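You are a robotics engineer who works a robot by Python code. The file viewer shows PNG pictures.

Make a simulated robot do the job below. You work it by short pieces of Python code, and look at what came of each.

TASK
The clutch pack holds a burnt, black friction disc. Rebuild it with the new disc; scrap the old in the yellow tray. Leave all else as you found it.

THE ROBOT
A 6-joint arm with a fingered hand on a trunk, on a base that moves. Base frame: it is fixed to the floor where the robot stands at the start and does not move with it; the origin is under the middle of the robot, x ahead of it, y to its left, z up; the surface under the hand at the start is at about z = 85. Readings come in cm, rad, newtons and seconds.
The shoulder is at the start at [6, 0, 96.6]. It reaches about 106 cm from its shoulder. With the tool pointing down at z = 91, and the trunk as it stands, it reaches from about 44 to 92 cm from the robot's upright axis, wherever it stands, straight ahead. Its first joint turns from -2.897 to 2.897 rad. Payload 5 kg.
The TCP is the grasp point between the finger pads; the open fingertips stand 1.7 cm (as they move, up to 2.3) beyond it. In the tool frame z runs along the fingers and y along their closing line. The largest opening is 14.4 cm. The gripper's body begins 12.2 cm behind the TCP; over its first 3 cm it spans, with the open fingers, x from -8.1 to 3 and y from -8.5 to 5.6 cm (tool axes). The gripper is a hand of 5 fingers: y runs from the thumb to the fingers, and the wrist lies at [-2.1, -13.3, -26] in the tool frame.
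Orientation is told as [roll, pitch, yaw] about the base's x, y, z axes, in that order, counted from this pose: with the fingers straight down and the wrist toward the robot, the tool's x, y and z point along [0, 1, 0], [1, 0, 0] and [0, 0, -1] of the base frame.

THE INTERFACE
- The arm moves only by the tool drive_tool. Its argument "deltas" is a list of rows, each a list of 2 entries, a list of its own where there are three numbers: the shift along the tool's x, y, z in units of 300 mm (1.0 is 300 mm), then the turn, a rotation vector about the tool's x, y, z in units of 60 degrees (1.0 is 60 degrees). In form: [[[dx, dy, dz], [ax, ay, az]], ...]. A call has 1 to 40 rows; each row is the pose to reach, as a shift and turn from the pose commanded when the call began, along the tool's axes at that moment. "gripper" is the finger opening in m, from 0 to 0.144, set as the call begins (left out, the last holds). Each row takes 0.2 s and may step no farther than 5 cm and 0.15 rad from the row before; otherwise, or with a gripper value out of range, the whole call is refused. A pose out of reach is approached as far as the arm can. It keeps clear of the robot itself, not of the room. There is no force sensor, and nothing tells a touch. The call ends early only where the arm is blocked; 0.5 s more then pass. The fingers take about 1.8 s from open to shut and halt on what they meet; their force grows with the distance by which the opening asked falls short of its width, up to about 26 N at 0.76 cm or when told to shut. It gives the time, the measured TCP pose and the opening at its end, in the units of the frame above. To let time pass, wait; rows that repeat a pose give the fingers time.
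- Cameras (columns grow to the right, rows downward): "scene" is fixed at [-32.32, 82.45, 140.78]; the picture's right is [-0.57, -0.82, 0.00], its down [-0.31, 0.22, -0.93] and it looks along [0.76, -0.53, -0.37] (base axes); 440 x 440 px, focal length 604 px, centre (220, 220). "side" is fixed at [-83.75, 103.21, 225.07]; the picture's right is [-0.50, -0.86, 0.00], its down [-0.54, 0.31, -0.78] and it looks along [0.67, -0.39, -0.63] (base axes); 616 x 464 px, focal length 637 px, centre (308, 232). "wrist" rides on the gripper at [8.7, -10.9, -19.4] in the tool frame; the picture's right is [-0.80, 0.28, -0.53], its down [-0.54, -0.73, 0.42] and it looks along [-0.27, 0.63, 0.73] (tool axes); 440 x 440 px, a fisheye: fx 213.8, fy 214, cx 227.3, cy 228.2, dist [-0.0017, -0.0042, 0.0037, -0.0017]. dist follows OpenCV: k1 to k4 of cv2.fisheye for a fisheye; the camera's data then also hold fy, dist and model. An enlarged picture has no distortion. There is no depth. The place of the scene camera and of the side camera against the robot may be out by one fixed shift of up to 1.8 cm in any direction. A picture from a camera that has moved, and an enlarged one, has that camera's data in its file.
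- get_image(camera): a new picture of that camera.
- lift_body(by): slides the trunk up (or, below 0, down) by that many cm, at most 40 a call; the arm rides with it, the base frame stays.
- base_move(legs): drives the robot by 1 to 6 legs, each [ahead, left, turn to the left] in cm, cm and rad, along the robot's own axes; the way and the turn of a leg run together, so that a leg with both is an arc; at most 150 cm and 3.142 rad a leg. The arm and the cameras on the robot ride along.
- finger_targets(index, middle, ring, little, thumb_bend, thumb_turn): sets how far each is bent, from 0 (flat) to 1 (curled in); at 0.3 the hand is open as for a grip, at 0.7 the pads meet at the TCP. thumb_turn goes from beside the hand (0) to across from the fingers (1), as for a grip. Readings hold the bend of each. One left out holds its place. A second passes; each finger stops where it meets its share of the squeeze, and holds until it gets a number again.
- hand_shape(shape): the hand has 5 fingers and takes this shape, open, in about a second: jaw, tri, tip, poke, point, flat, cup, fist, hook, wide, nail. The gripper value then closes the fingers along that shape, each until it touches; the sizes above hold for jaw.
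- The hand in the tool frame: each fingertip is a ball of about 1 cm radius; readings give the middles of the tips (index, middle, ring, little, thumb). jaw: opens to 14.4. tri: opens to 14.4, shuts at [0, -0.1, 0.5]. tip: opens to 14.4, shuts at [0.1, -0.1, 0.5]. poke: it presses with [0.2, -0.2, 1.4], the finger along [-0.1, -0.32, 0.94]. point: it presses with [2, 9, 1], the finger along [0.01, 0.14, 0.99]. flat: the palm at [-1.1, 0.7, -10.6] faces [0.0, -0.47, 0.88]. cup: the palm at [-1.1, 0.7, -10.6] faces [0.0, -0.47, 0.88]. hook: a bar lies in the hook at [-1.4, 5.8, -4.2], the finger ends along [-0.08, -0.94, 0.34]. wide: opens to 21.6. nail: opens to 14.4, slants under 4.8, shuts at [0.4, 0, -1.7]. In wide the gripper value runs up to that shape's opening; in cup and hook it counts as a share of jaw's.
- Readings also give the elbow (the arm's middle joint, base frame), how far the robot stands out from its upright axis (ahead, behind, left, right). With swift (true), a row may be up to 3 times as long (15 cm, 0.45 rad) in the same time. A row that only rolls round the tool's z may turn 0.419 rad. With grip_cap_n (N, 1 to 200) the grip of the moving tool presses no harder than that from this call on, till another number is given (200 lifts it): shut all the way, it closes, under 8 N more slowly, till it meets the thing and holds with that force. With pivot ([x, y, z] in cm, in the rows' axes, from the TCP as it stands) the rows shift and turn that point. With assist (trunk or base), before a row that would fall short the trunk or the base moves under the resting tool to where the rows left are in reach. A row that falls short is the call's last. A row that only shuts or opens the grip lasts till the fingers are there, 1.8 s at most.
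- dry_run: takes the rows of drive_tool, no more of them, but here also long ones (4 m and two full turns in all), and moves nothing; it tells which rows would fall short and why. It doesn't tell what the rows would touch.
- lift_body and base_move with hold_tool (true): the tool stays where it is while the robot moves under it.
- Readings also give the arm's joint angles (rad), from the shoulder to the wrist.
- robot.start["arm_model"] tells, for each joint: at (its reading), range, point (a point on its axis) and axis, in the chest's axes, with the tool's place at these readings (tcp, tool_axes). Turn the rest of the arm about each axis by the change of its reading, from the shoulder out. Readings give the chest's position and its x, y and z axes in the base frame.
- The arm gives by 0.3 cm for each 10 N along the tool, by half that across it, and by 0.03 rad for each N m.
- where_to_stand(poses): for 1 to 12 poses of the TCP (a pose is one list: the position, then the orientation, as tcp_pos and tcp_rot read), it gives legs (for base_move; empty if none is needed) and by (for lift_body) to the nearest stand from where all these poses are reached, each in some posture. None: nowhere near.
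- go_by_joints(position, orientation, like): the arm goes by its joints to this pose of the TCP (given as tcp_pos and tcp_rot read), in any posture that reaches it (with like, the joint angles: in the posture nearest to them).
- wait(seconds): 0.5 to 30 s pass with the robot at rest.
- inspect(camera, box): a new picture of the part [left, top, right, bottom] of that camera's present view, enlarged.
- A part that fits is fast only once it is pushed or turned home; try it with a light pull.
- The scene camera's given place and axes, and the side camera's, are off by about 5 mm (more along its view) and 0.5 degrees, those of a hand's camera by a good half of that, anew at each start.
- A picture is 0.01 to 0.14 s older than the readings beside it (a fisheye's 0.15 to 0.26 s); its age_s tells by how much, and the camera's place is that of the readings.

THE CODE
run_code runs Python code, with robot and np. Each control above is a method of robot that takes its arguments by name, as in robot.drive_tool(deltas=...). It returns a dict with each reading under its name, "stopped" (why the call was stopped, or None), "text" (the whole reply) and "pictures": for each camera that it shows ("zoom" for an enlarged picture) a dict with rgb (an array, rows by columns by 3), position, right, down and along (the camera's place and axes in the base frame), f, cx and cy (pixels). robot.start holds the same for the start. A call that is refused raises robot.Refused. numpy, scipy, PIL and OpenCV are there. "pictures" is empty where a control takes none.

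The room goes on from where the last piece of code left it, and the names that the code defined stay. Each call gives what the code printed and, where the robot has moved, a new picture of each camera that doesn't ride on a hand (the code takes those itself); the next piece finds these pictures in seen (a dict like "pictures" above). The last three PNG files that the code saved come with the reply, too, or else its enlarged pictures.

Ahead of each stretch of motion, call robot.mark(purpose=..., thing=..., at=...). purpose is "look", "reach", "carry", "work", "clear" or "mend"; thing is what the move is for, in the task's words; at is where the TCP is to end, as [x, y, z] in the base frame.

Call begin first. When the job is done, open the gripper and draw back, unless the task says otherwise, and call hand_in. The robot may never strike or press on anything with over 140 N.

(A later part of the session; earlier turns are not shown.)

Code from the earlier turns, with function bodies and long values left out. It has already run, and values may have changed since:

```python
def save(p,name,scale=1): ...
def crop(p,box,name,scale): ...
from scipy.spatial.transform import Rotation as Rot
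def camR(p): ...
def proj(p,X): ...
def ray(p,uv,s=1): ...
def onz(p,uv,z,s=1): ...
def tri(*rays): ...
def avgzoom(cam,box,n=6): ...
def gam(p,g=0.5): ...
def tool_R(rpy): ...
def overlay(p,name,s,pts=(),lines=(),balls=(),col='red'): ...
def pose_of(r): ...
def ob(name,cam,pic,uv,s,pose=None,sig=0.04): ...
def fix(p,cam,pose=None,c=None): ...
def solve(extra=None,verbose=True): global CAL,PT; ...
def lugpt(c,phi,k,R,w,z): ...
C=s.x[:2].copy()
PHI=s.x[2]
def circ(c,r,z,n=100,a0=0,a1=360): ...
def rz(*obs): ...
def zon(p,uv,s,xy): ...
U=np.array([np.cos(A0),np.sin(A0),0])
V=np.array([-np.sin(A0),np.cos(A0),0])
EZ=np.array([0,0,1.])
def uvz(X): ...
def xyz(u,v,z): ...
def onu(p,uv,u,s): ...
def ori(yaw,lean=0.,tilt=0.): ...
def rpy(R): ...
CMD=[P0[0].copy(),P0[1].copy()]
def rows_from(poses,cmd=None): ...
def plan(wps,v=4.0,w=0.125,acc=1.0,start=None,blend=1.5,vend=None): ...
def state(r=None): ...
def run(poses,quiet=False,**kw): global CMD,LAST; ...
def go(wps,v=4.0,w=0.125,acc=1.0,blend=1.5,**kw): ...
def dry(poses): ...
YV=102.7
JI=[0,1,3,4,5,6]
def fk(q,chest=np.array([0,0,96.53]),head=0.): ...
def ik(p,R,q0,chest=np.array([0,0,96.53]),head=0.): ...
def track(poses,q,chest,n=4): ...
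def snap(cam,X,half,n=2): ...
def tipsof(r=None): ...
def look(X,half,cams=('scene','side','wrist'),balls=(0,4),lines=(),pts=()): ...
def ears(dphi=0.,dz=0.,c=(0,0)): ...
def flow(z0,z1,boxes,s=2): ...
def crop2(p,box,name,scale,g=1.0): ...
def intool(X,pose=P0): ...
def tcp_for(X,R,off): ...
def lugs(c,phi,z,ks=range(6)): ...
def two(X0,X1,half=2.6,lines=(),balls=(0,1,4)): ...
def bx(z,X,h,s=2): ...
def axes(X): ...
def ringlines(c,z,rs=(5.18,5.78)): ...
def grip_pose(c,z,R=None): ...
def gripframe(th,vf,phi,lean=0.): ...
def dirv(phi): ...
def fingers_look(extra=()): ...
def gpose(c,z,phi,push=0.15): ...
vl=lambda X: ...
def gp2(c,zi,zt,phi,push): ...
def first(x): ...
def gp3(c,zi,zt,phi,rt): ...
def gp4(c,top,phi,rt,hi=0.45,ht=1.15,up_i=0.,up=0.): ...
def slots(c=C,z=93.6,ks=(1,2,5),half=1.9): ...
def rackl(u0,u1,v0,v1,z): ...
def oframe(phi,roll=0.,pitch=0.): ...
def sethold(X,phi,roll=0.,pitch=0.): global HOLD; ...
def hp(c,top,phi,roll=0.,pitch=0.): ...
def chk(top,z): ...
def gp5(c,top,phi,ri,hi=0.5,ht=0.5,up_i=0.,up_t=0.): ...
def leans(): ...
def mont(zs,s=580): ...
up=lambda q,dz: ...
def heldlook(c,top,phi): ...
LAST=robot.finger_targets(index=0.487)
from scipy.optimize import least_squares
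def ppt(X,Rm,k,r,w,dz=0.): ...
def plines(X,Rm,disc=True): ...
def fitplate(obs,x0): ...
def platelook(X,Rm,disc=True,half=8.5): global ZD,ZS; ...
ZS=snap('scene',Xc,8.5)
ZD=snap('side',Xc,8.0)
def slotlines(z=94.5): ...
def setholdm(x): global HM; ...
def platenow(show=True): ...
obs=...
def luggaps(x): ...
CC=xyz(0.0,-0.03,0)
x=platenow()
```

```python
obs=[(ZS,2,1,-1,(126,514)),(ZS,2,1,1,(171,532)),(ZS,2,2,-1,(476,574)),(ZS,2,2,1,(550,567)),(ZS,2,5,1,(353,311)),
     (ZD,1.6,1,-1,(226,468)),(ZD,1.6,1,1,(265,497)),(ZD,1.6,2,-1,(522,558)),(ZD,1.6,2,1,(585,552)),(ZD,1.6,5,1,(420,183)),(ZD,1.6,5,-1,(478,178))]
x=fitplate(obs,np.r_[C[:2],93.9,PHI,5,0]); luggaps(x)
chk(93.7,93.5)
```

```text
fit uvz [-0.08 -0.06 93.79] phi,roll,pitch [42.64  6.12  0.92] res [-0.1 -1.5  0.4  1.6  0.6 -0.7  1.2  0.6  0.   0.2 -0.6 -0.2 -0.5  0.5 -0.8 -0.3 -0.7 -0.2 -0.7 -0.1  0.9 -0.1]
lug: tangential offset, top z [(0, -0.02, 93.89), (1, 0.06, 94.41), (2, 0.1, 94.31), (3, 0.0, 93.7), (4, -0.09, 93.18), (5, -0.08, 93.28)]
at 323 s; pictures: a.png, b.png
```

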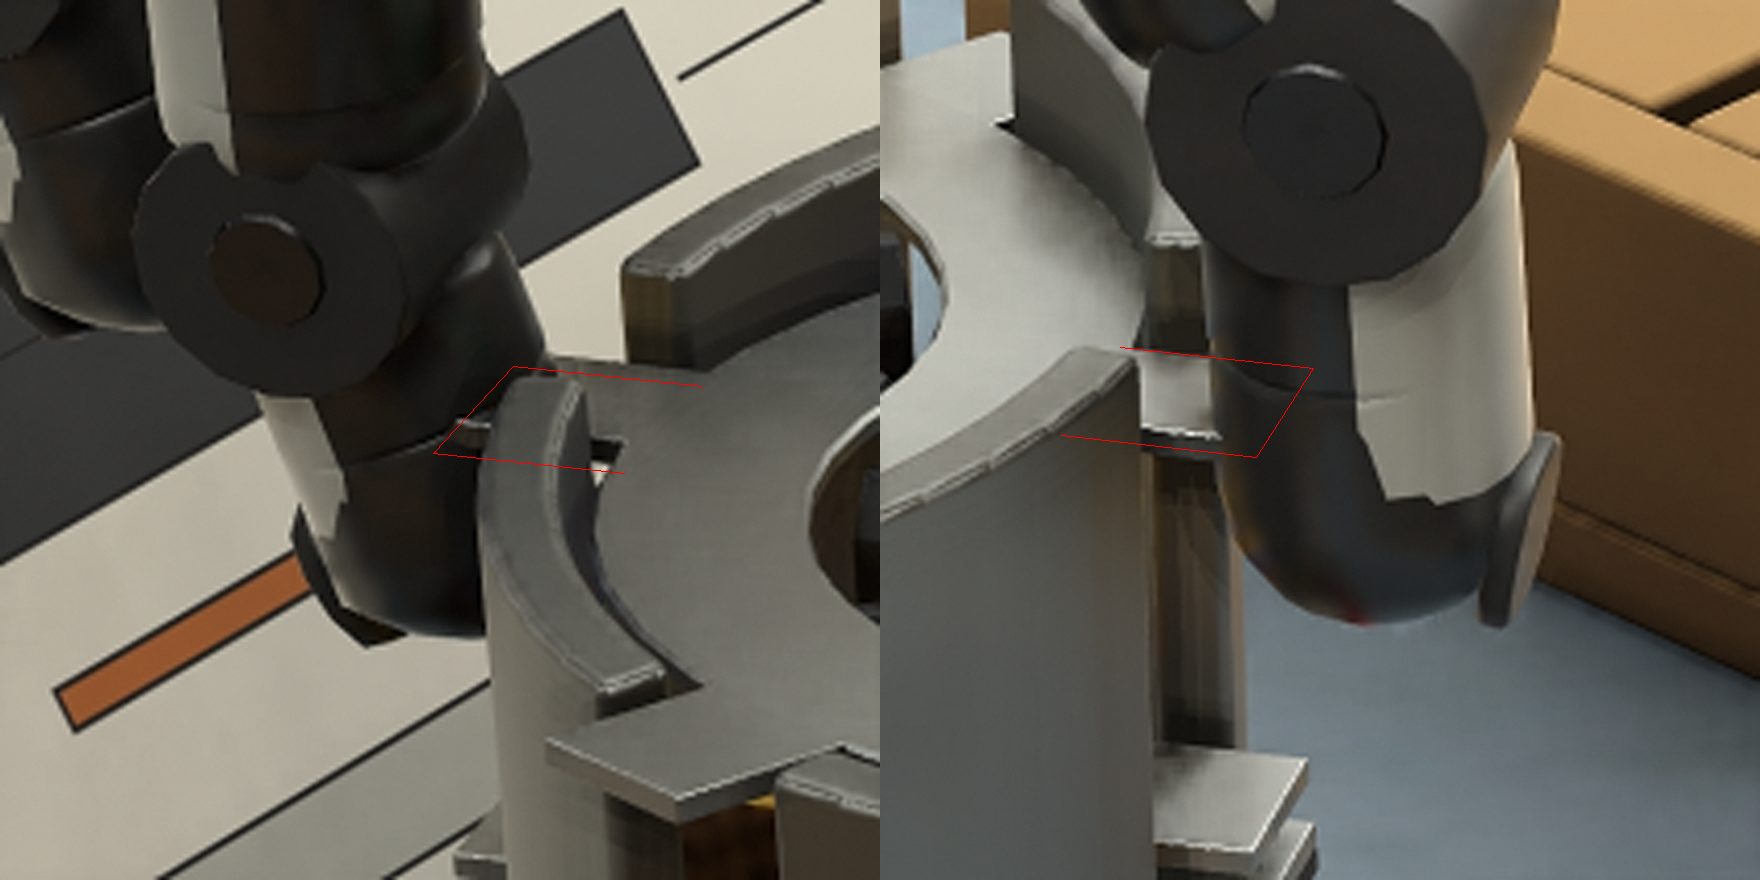

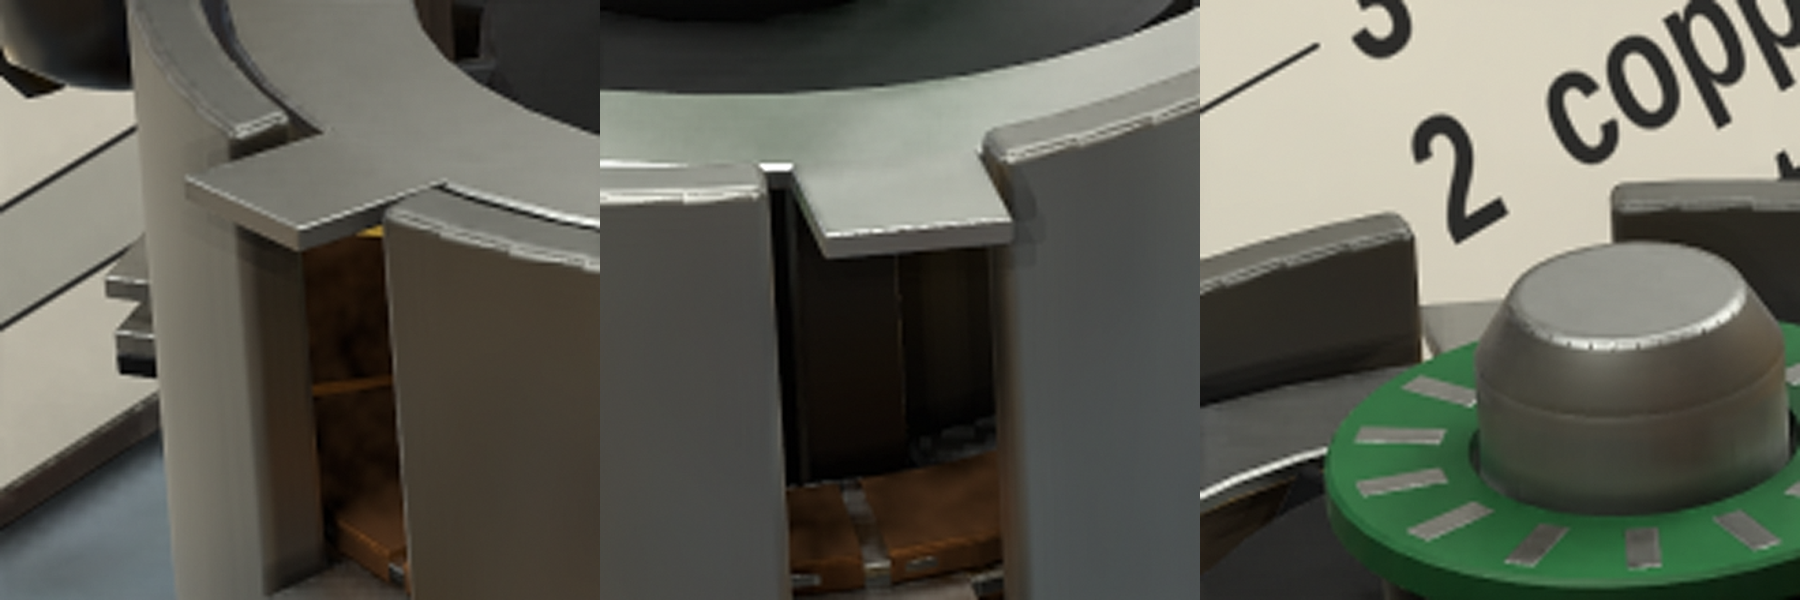

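```python
CC=xyz(0.13,0.02,0)
go([hp(CC,93.4,PHI,1.5,0.6)+(0.3,),hp(CC,91.9,PHI,0.5,0.8)+(0.7,)],v=0.8,w=0.04,acc=0.5,blend=0.05)
x=platenow(); luggaps(x)
platelook(x[:3],oframe(*x[3:]),disc=False)
slots(z=92.2).save('a.png')
```

```text
t 324.2 tcp uvz [ 1.89  0.45 92.  ] err [ 0.07  0.12 -0.26] rot err deg [-0.1  -0.19  0.04] w 13.61 stopped None
 tips uvz [[6.44, 3.64, 91.53], [10.89, 3.03, 92.42], [12.04, 1.14, 93.01], [12.13, -1.15, 95.56], [-6.61, -3.79, 92.09]]
 tool [[0.83, 5.47, 0.7], [-1.71, 9.22, -0.02], [-3.91, 9.43, -0.6], [-6.01, 8.6, -3.18], [-0.01, -9.48, -0.5]] [0.45, 0.26, 0.25, 0.25, 0.01, 0.97] q [-0.709, 0.164, 0.0, 1.833, -0.175, 0.525, -0.077]
plate by readings [ 0.06 -0.1  92.17] [42.69  0.68  0.69]
lug: tangential offset, top z [(0, -0.12, 92.24), (1, -0.07, 92.27), (2, 0.05, 92.19), (3, 0.12, 92.09), (4, 0.06, 92.07), (5, -0.06, 92.14)]
at 324 s; pictures: scene, side, b.png, c.png, a.png
```

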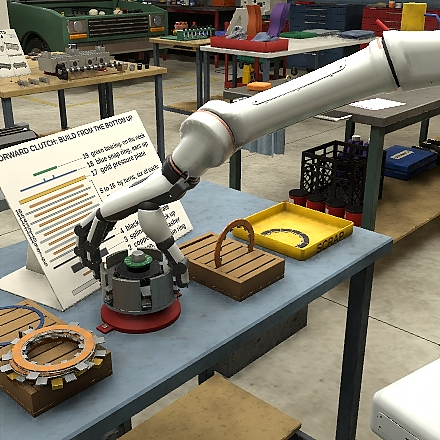

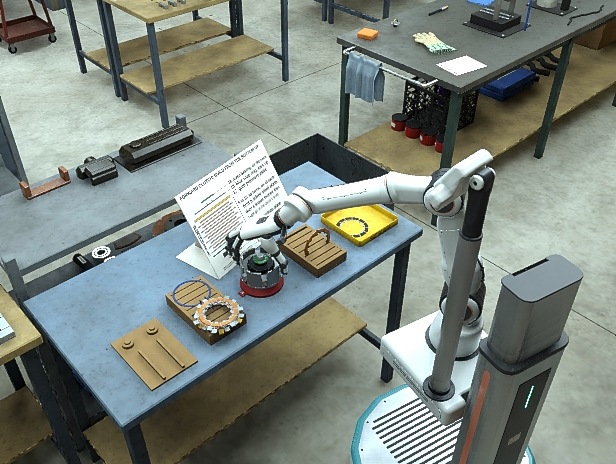

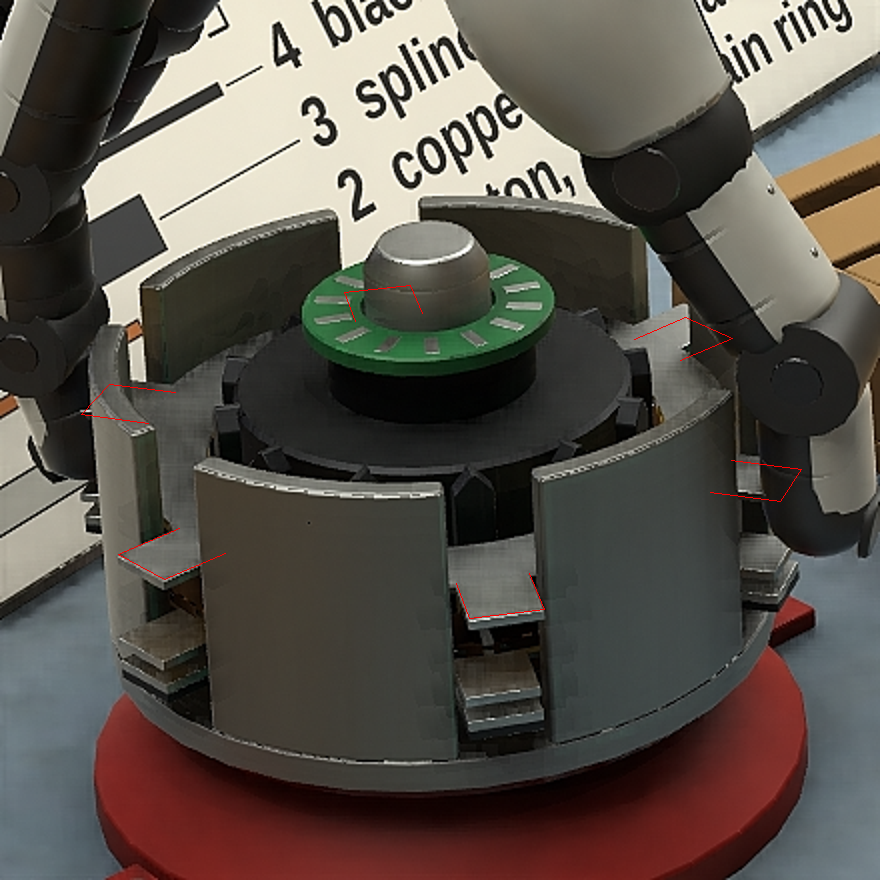

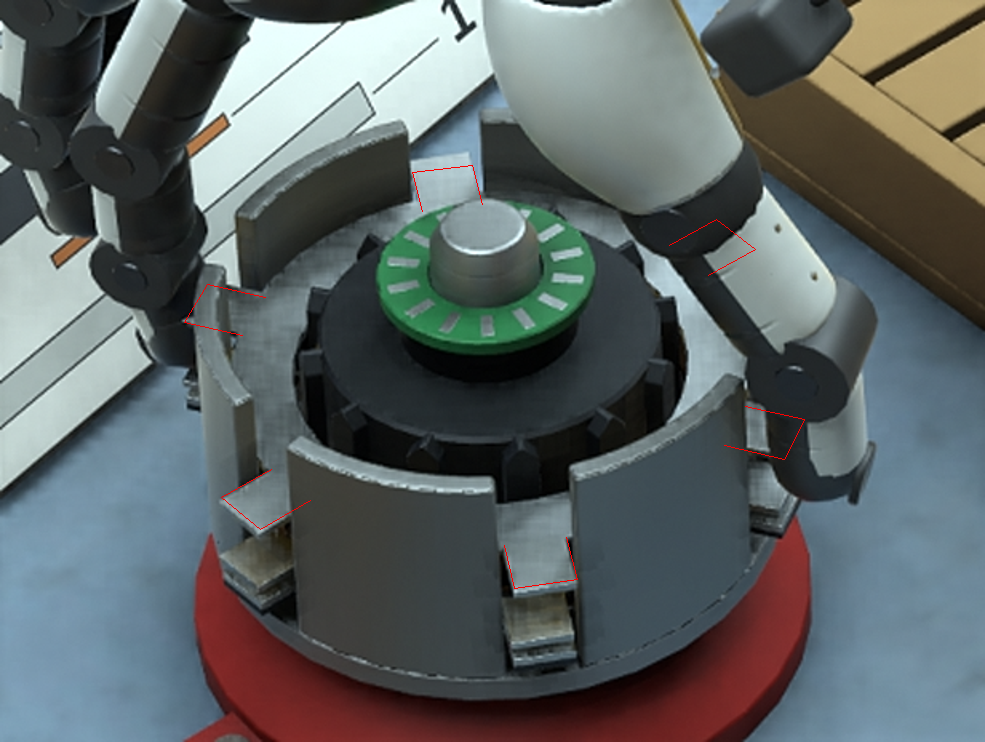

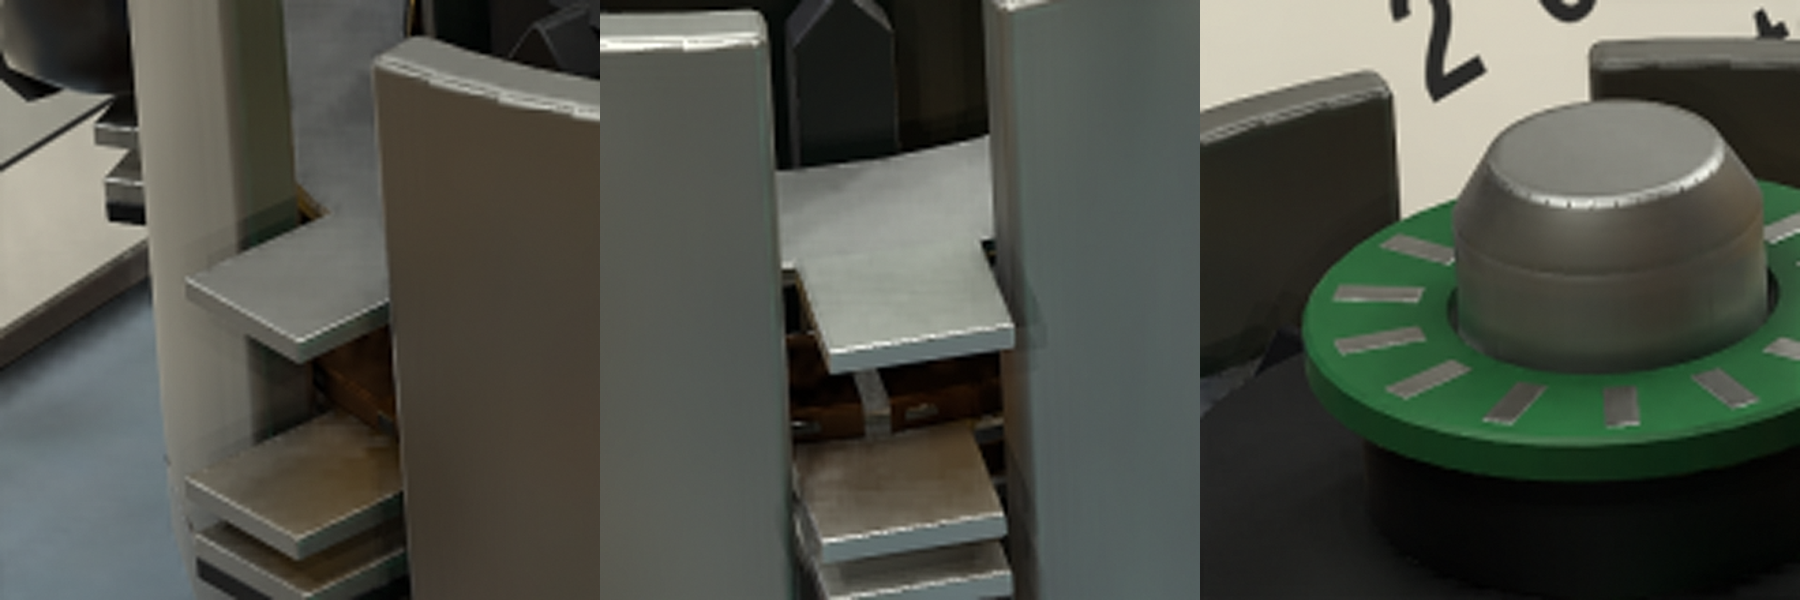

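```python
print(robot.start['arm_model'])
print({k:v for k,v in LAST.items() if k not in('pictures','text')})
D=xyz(-3.3,-21.0,91.35)
def vdisc(D,n,r,off=0.,N=120):
    n=n/np.linalg.norm(n); a=np.cross(EZ,n); a/=np.linalg.norm(a); b=np.cross(n,a); t=np.linspace(0,2*np.pi,N)
    return D+off*n+r*(np.cos(t)[:,None]*a+np.sin(t)[:,None]*b)
ZS=snap('scene',D+1.5*EZ,7.5); ZD=snap('side',D+1.5*EZ,7.5)
L=[vdisc(D,U,5.65,-0.165),vdisc(D,U,5.65,0.165)]+rackl(-10.55,9.37,-27.5,-14.45,88.93)
overlay(ZS,'b.png',2,lines=L); overlay(ZD,'c.png',1.6,lines=L)
```

```text
{'at': [0.01763, -0.29723, 0.0, 1.88304, -0.27279, 1.06448, -0.30892], 'range': [[-2.86234, 2.86234], [-1.46608, 2.05949], [0.0, 0.0], [0.03491, 2.56563], [-2.86234, 2.86234], [-2.86234, 2.86234], [-3.00197, 3.00197]], 'point': [[5.97, -0.03, -17.14], [5.96, -0.04, 0.03], [2.85, 0.01, 10.17], [-0.67, 0.06, 34.99], [12.52, -0.17, 38.71], [40.41, -0.67, 38.3], [44.62, -0.66, 32.72]], 'axis': [[0.0004, 0.0004, -1.0], [0.0177, 0.9998, 0.0004], [0.0, 0.0, 0.0], [0.0177, 0.9998, 0.0004], [0.9997, -0.0177, -0.0147], [0.5114, 0.8251, -0.2403], [0.6022, 0.0004, -0.7983]], 'slides': [False, False, False, False, False, False, False], 'tcp': [53.75, 1.48, 12.29], 'tool_axes': [[0.0, 1.0, 0.0005], [1.0, 0.0, 0.0005], [0.0005, 0.0005, -1.0]]}
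{'stopped': None, 't': 324.2, 'tcp_pos': [52.96, 42.53, 92.0], 'tcp_rot': [-0.002, -0.043, 0.682], 'width': 13.61, 'shape': 'fingers', 'bend': [0.45, 0.26, 0.25, 0.25, 0.01, 0.97], 'fingertips': [[0.83, 5.47, 0.7], [-1.71, 9.22, -0.02], [-3.91, 9.43, -0.6], [-6.01, 8.6, -3.18], [-0.01, -9.48, -0.5]], 'joint angles': [-0.709, 0.164, 0.0, 1.833, -0.175, 0.525, -0.077], 'elbow': [13.18, 6.09, 130.79], "joints allow a turn about the tool's z of": [0.0, 0.0], 'trunk travel left (down, up)': [-37.5, 21.5], 'robot x, y, heading': [-0.03, -0.09, 0.003], 'stands out': [64.8, 31.9, 49.4, 31.9], 'chest position': [-0.06, 0.09, 96.5], 'chest axes': [[1.0, 0.0, -0.0007], [0.0, 1.0, -0.0014], [0.0007, 0.0014, 1.0]]}
at 324 s; pictures: b.png, c.png
```

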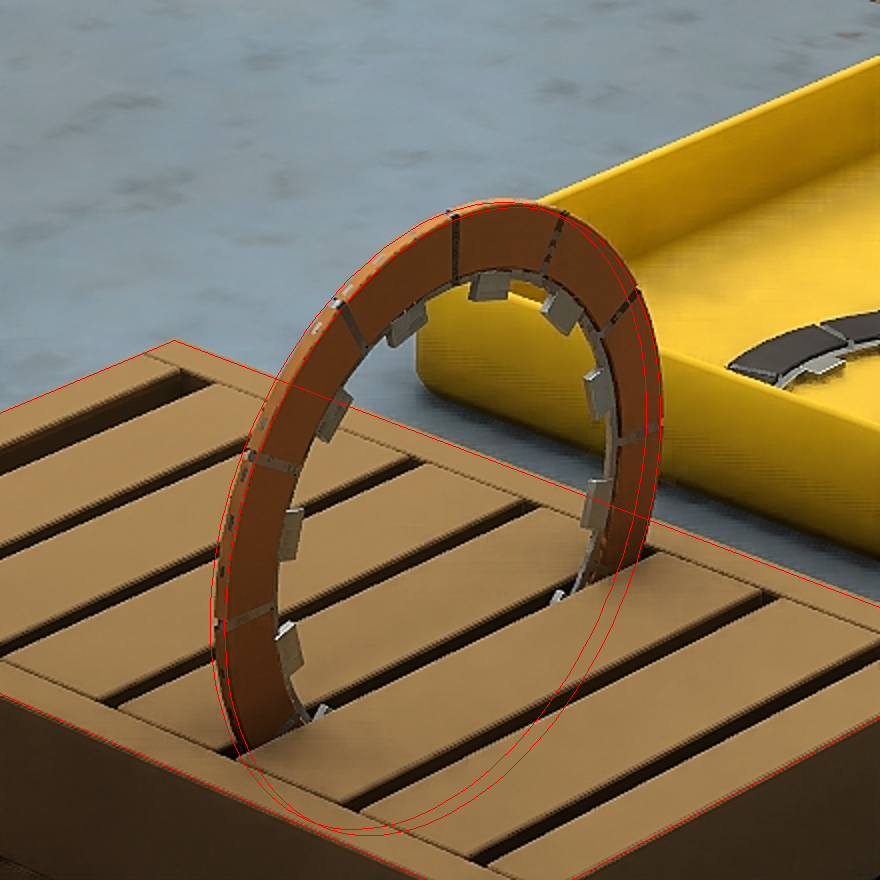

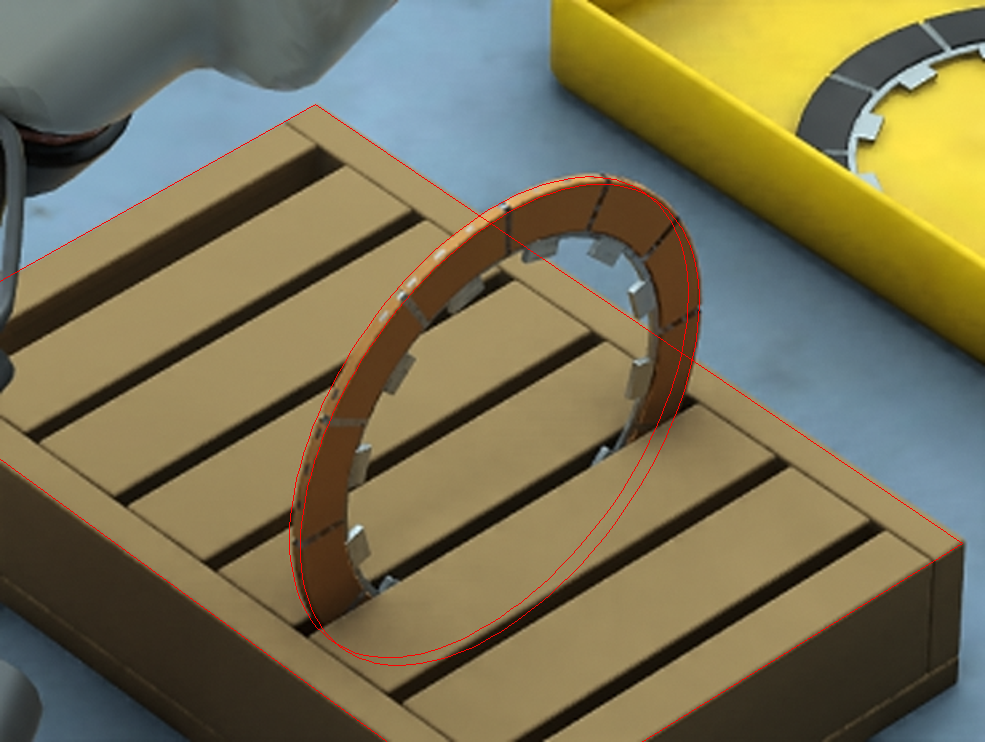

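```python
def dframe(yaw,lean,spin):
    "columns: a (in plane, toward -V), b (in plane, up), n (toward the robot, -U)"
    R0=np.c_[-V,EZ,-U]
    return Rot.from_rotvec(np.radians(yaw)*EZ).as_matrix()@Rot.from_rotvec(np.radians(lean)*V).as_matrix()@R0@Rot.from_euler('z',spin,degrees=True).as_matrix()
def dpt(X,Rm,ang,r=5.65,off=0.165): a=np.radians(ang); return X+Rm@np.array([r*np.cos(a),r*np.sin(a),off])
ob=[(ZS,2,a,uv) for a,uv in zip(range(180,-1,-30),[(224,626),(251,454),(342,304),(456,216),(564,213),(638,290),(661,426)])]+[(ZD,1.6,a,uv) for a,uv in zip(range(180,-1,-30),[(304,542),(327,421),(405,297),(508,207),(607,179),(677,220),(700,312)])]
def res(x): Rm=dframe(*x[3:6]); return np.concatenate([proj(p,dpt(x[:3],Rm,a,x[6]))[0]*s-np.array(uv) for p,s,a,uv in ob])
r=least_squares(res,np.r_[D,0,0,0,5.65]); print(uvz(r.x[:3]),r.x[3:],np.round(r.fun,1)); DX=r.x.copy(); print(np.linalg.det(dframe(0,0,0)))
chest=np.array([0,0,96.5]); q=np.array(LAST['joint angles'])
def pinch(X,yaw,lean): R=ori(yaw,lean); return X-R@np.array([0.45,0,0.5]),R
def best(pose):
    out=[]
    for q0 in [q,[0,0,0,2,1.5,1,-1.5],[0,0,0,2,-1.5,1,1.5],[0,0,0,2,1.5,-1,-1.5],[0,0,0,2,-1.5,-1,1.5],[0,0,0,2,0,-1,0]]:
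        s,e=ik(*pose,np.array(q0,float),chest)
        if e<0.05 and not any(np.abs(s-o).max()<0.05 for o in out): out.append(s)
    return [list(np.round(o,2)[JI]) for o in out]
for yaw in (102.7,-77.3):
    for lean in (-50,-40,-30,0,30,40,50): print('rack',yaw,lean,np.array(best(pinch(D,yaw,lean))).tolist())
for yaw in (102.7,42.7,-17.3,-77.3):
    for lean in (-60,-50,50,60): print('drum',yaw,lean,np.array(best(pinch(np.r_[C[:2],95.1],yaw,lean))).tolist())
```

```text
[ -3.29 -21.01  91.37] [ 0.11  0.49 -0.55  5.69] [-0.  -1.6  4.5  0.8 -1.1 -0.  -1.7 -0.2 -1.1 -0.4 -0.2  0.8  0.7  0.7 -4.2  1.9  1.2 -1.3 -0.3 -0.8 -0.3  1.4  0.9  1.6  1.  -1.4  0.3 -1.5]
1.0
Traceback (most recent call last):
  File "code189", line 18, in <module>
    for lean in (-50,-40,-30,0,30,40,50): print('rack',yaw,lean,np.array(best(pinch(D,yaw,lean))).tolist())
                                                                         ~~~~^^^^^^^^^^^^^^^^^^^
  File "code189", line 14, in best
    s,e=ik(*pose,np.array(q0,float),chest)
        ~~^^^^^^^^^^^^^^^^^^^^^^^^^^^^^^^^
  File "code15", line 17, in ik
    s=least_squares(f,np.clip(np.array(q0)[JI],RG[JI,0]+1e-3,RG[JI,1]-1e-3),bounds=(RG[JI,0],RG[JI,1]),max_nfev=60)
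                                               ~~^^^^^^
IndexError: index 3 is out of bounds for axis 0 with size 3
at 324 s; pictures: none, as the robot has not moved
```

```python
AM=robot.start['arm_model']; RG=np.array(AM['range']); AP=np.array(AM['point']); AX=np.array(AM['axis']); Q0=np.array(AM['at']); JI=[0,1,3,4,5,6]
print(fk(q,chest)[0],LAST['tcp_pos'])
D=DX[:3].copy()
for yaw in (102.7,-77.3):
    for lean in (-50,-40,-30,0,30,40,50): print('rack',yaw,lean,np.array(best(pinch(D,yaw,lean))).tolist())
for yaw in (102.7,42.7,-17.3,-77.3):
    for lean in (-60,-50,50,60): print('drum',yaw,lean,np.array(best(pinch(np.r_[C[:2],95.1],yaw,lean))).tolist())
```

```text
[52.81 42.38 92.03] [52.96, 42.53, 92.0]
rack 102.7 -50 []
rack 102.7 -40 [[-0.17, 0.82, 1.03, -0.33, 2.5, -2.34], [-0.17, 0.82, 1.03, -1.49, -2.5, 2.78]]
rack 102.7 -30 [[-0.17, 0.68, 1.2, -0.16, 2.22, -2.27], [-0.17, 0.68, 1.2, -1.72, -2.22, 2.45]]
rack 102.7 0 [[-0.15, 0.27, 1.68, 0.21, 1.56, -2.32], [-0.15, 0.27, 1.68, -2.01, -1.56, 1.74]]
rack 102.7 30 [[-0.13, -0.07, 2.15, 0.69, 1.03, -2.69], [-0.13, -0.07, 2.15, -1.9, -1.03, 1.0]]
rack 102.7 40 [[-0.12, -0.16, 2.29, 0.93, 0.91, -2.95], [-0.12, -0.16, 2.29, -1.73, -0.91, 0.68]]
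rack 102.7 50 [[-0.11, -0.21, 2.43, -1.47, -0.86, 0.3]]
rack -77.3 -50 [[-0.91, -0.0, 2.33, 2.3, -1.34, 0.57], [-0.91, -0.0, 2.33, -1.6, 1.34, 2.95]]
rack -77.3 -40 [[-0.86, -0.01, 2.23, -1.43, 1.35, 2.66], [-0.86, -0.01, 2.23, 2.47, -1.35, 0.28]]
rack -77.3 -30 [[-0.81, 0.03, 2.11, -1.29, 1.41, 2.37], [-0.81, 0.03, 2.11, 2.65, -1.41, 0.03]]
rack -77.3 0 [[-0.67, 0.27, 1.68, -1.15, 1.84, 1.57]]
rack -77.3 30 [[-0.58, 0.65, 1.18, -1.54, 2.6, 0.66]]
rack -77.3 40 []
rack -77.3 50 []
drum 102.7 -60 []
drum 102.7 -50 []
drum 102.7 50 [[-0.69, -0.06, 2.18, -1.55, -0.31, 0.44], [-0.69, -0.06, 2.18, 1.44, 0.31, -2.86]]
drum 102.7 60 [[-0.73, -0.08, 2.3, -0.64, -0.34, -0.53]]
drum 42.7 -60 [[-0.28, 0.43, 1.76, 0.98, 1.35, -1.24], [-0.28, 0.43, 1.76, -1.4, -1.35, 2.66]]
drum 42.7 -50 [[-0.32, 0.36, 1.77, 0.9, 1.2, -1.16], [-0.32, 0.36, 1.77, -1.58, -1.2, 2.65]]
drum 42.7 50 [[-1.11, 0.28, 1.77, -1.53, 1.18, 0.4], [-1.11, 0.28, 1.77, 2.26, -1.18, -2.1]]
drum 42.7 60 [[-1.17, 0.35, 1.77, -1.71, 1.32, 0.39], [-1.17, 0.35, 1.77, 2.17, -1.32, -2.01]]
drum -17.3 -60 [[-0.73, -0.06, 2.4, 0.54, -0.45, 1.02]]
drum -17.3 -50 [[-0.76, -0.08, 2.31, 1.24, -0.29, 0.16]]
drum -17.3 50 [[-1.03, 1.08, 0.48, -2.21, 2.81, -0.48]]
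drum -17.3 60 []
drum -77.3 -60 [[-1.21, 0.41, 1.81, 2.5, -1.72, 0.83], [-1.21, 0.41, 1.81, -1.69, 1.72, 2.92]]
drum -77.3 -50 [[-1.17, 0.38, 1.73, 2.63, -1.71, 0.6], [-1.17, 0.38, 1.73, -1.55, 1.71, 2.69]]
drum -77.3 50 []
drum -77.3 60 []
at 324 s; pictures: none, as the robot has not moved
```

```python
CC=xyz(0.13,0.06,0)
go([hp(CC,91.45,PHI,1.0,1.5)],v=0.6,w=0.04,acc=0.5,quiet=True); platenow()
q1=(CMD[0]-0.6*dirv(PHI),CMD[1]); q2=up(q1,2.2)
robot.mark(purpose='clear',thing='steel plate',at=list(map(float,q2[0])))
run([tuple(CMD)]*4+plan([q1,q2],v=1.2,acc=0.6,blend=0.2),gripper=0.171)
platelook(np.r_[C[:2],91.1],oframe(PHI),disc=False)
slots(z=91.2).save('a.png')
```

```text
plate by readings [ 0.22  0.   91.8 ] [42.66  1.24  1.76]
t 327.7 tcp uvz [ 1.5   0.42 93.7 ] err [-0.07 -0.11 -0.19] rot err deg [-0.24 -0.23 -0.05] w 17.19 stopped None
 tips uvz [[9.54, 5.44, 94.61], [10.67, 3.23, 94.57], [11.77, 1.18, 95.03], [12.39, -1.06, 97.77], [-7.07, -3.92, 93.7]]
 tool [[0.9, 9.47, -0.38], [-1.58, 9.49, -0.36], [-3.9, 9.58, -0.84], [-6.16, 9.29, -3.63], [-0.05, -9.59, -0.53]] [0.26, 0.25, 0.24, 0.18, 0.0, 1.0] q [-0.703, 0.131, 0.0, 1.833, -0.154, 0.55, -0.105]
at 328 s; pictures: scene, side, b.png, c.png, a.png
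```

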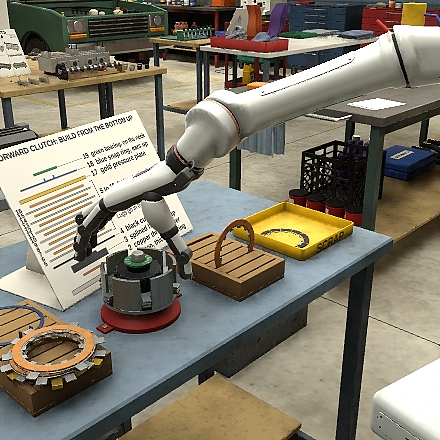

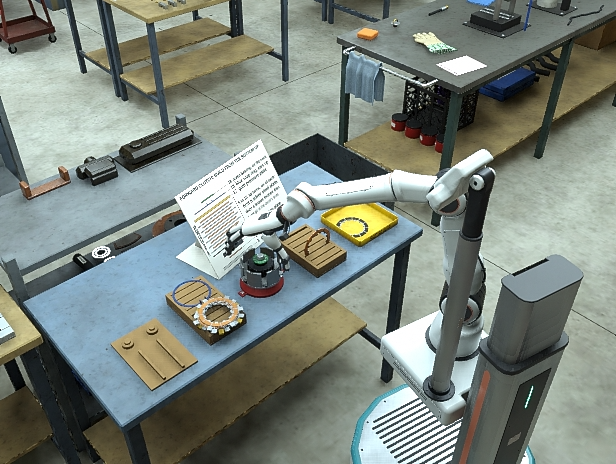

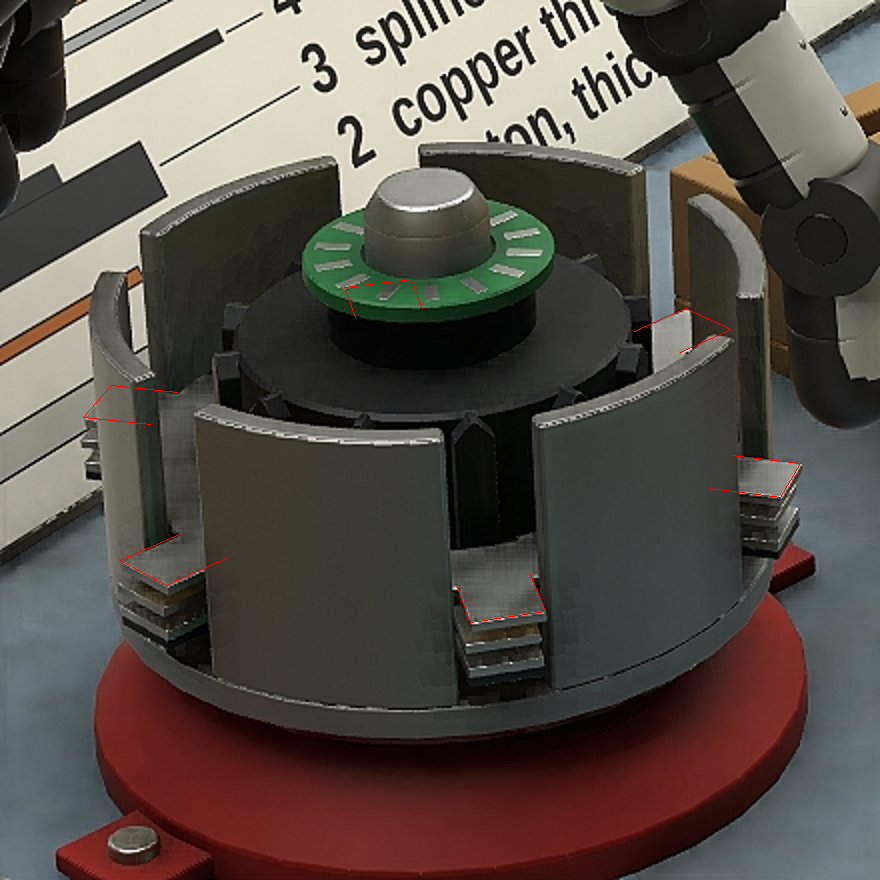

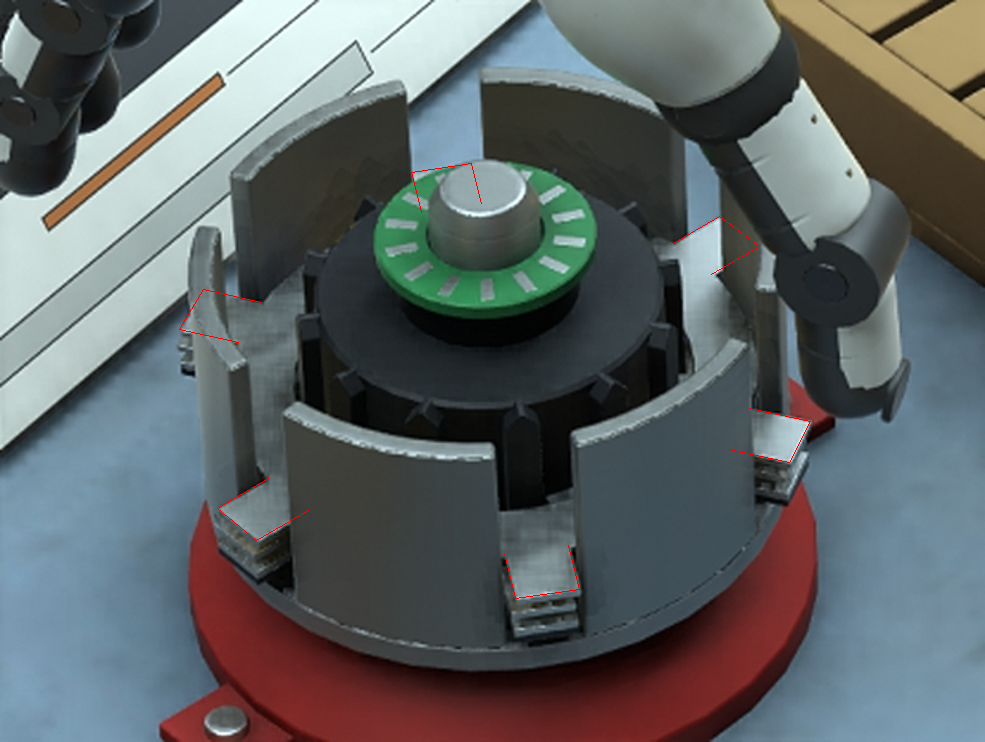

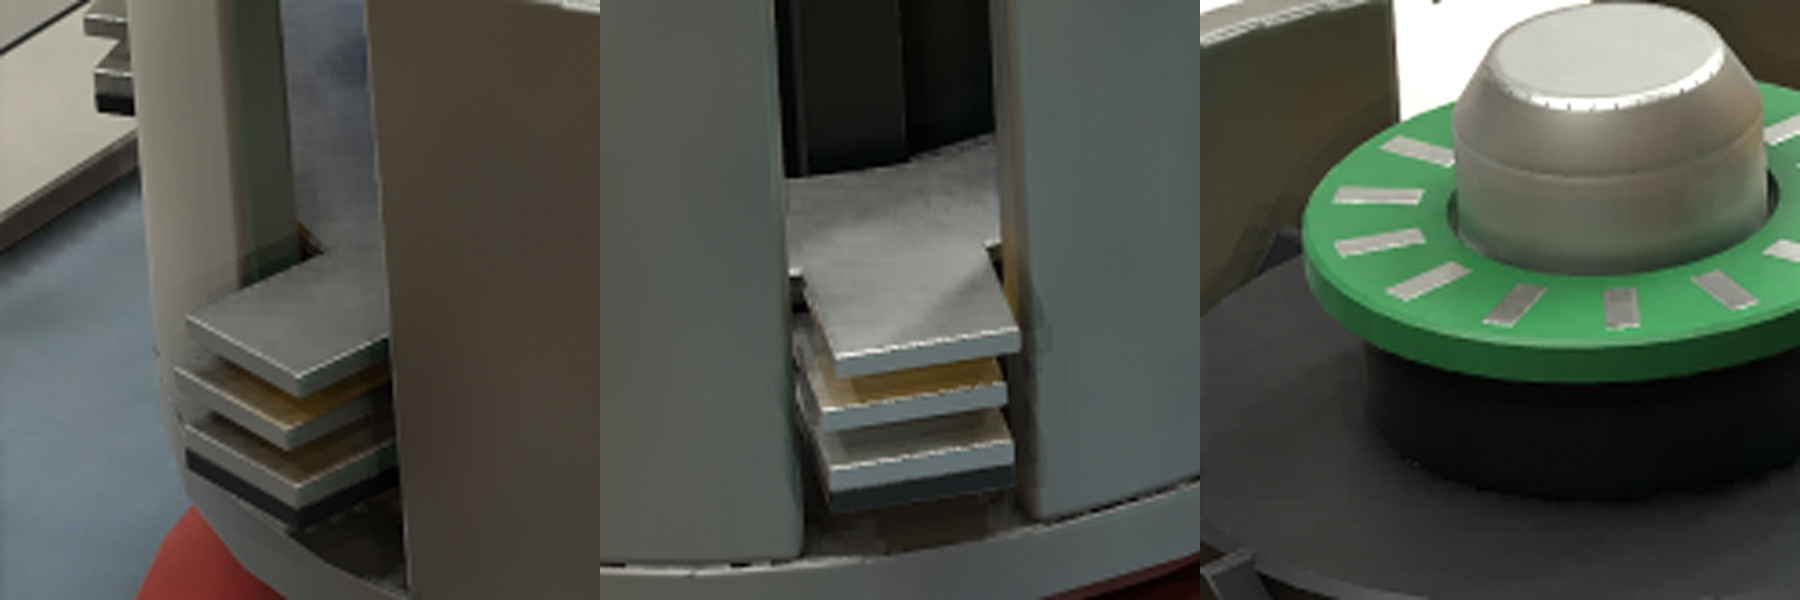

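```python
LE=35.
G=pinch(D,YV,LE)
PRE=(G[0]-7.5*G[1][:,2],G[1])
mid=pinch(xyz(-3.5,-9,101.0),75,18)
wps=[up(tuple(CMD),5.5),mid,(G[0]-10.5*G[1][:,2],G[1]),PRE]
P=plan(wps,v=4,w=0.125,acc=1.0,blend=1.2)
tips=np.array(LAST['fingertips'])
for p,R in P: 
    T=p+tips@R.T; print(np.round(uvz(T[4]),1),np.round(uvz(T[0]),1),np.round(uvz(T[2]),1),np.round(uvz(T[3]),1))
dry(P)
```

```text
[-7.1 -4.  94.1] [ 9.5  5.3 95.1] [11.7  1.1 95.5] [12.3 -1.2 98.3]
[-7.1 -4.  95.7] [ 9.5  5.3 96.7] [11.7  1.1 97.1] [12.3 -1.2 99.9]
[-7.2 -4.1 98.2] [ 9.4  5.3 99.1] [11.7  1.  99.6] [ 12.3  -1.2 102.3]
[-7.4 -5.9 99.3] [  8.4   4.8 100.3] [ 11.    0.7 100.9] [ 11.7  -1.4 103.8]
[-7.6 -8.5 99.8] [  6.9   3.9 100.7] [  9.8   0.2 101.6] [ 10.7  -1.7 104.6]
[ -7.8 -10.9 100.3] [  5.3   3.  101. ] [  8.6  -0.4 102.2] [  9.5  -2.  105.3]
[ -7.8 -13.3 100.9] [  3.6   1.9 101.3] [  7.2  -0.9 102.8] [  8.1  -2.3 106. ]
[ -7.8 -15.6 101.5] [  1.8   0.8 101.5] [  5.7  -1.6 103.3] [  6.7  -2.7 106.5]
[ -7.9 -18.  102. ] [ -0.   -0.6 101.7] [  4.   -2.5 103.6] [  4.9  -3.3 107. ]
[ -8.3 -20.9 101.8] [ -2.3  -2.8 101.5] [  1.8  -4.3 103.8] [  2.6  -5.  107.2]
[ -8.7 -23.9 101.5] [ -4.6  -5.2 101.3] [ -0.6  -6.2 103.8] [  0.1  -6.8 107.3]
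[ -9.  -26.7 101.3] [ -6.9  -7.7 101. ] [ -2.9  -8.3 103.8] [ -2.4  -8.7 107.3]
[ -9.3 -29.2 101.2] [ -9.  -10.1 100.7] [ -5.2 -10.2 103.7] [ -4.8 -10.6 107.2]
[ -9.  -30.5 100.5] [ -9.6 -11.4  99.8] [ -6.  -11.3 102.9] [ -5.7 -11.6 106.5]
[ -8.2 -30.6  99.2] [ -8.9 -11.6  98.6] [ -5.2 -11.4 101.7] [ -5.  -11.7 105.3]
[ -7.8 -30.6  98.6] [ -8.5 -11.6  98. ] [ -4.8 -11.4 101.1] [ -4.6 -11.7 104.7]
every row is in reach
fingertips at the last pose, as now bent (base frame): [[45.4, 28.6, 98.1], [47.4, 29.1, 99.5], [49.0, 29.5, 101.2], [49.3, 29.2, 104.8], [50.2, 10.1, 98.7]]
at 328 s; pictures: scene, side
```

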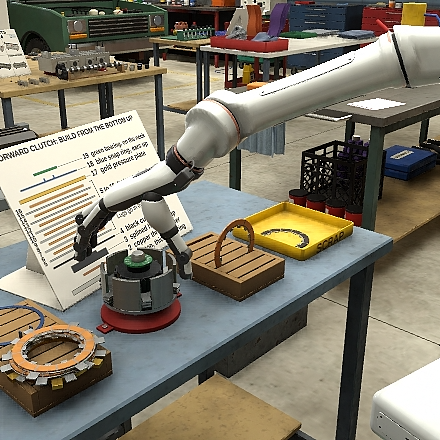

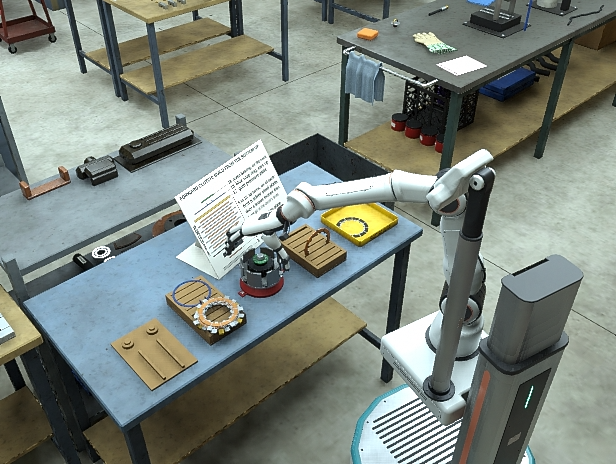

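```python
robot.mark(purpose='reach',thing='new friction disc',at=list(map(float,G[0])))
mid=pinch(xyz(-3.0,-9,100.0),75,18)
PRE=(G[0]-6.0*G[1][:,2],G[1])
go([up(tuple(CMD),5.0),mid,(G[0]-9.0*G[1][:,2],G[1]),PRE],v=4,w=0.125,acc=1.0,blend=1.0,quiet=True)
go([(G[0]-0.15*EZ,G[1])],v=2.0,acc=0.7,gripper=0.144,grip_cap_n=8)
def discl(x=None):
    x=DX if x is None else x
    Rm=dframe(*x[3:6]); return [np.array([dpt(x[:3],Rm,a,5.67,o) for a in range(0,361,4)]) for o in (-0.165,0.165)]
zz=look(D,10,lines=discl())
```

```text
t 333.2 tcp uvz [ -3.32 -20.92  92.07] err [ 0.11 -0.1  -0.18] rot err deg [-0.17  0.01  0.03] w 14.53 stopped None
 tips uvz [[-3.7, -12.78, 91.24], [-1.6, -12.81, 92.5], [-0.19, -12.61, 94.38], [0.13, -12.92, 97.77], [-3.19, -29.18, 91.77]]
 tool [[0.79, 8.14, 0.49], [-1.65, 8.11, 0.66], [-3.88, 8.31, -0.07], [-6.09, 8.01, -2.66], [0.06, -8.26, 0.3]] [0.3, 0.3, 0.3, 0.3, 0.33, 0.97] q [-0.12, -0.12, 0.0, 2.229, 0.806, 0.972, -2.815]
at 333 s; pictures: scene, side, a.png, b.png, c.png
```

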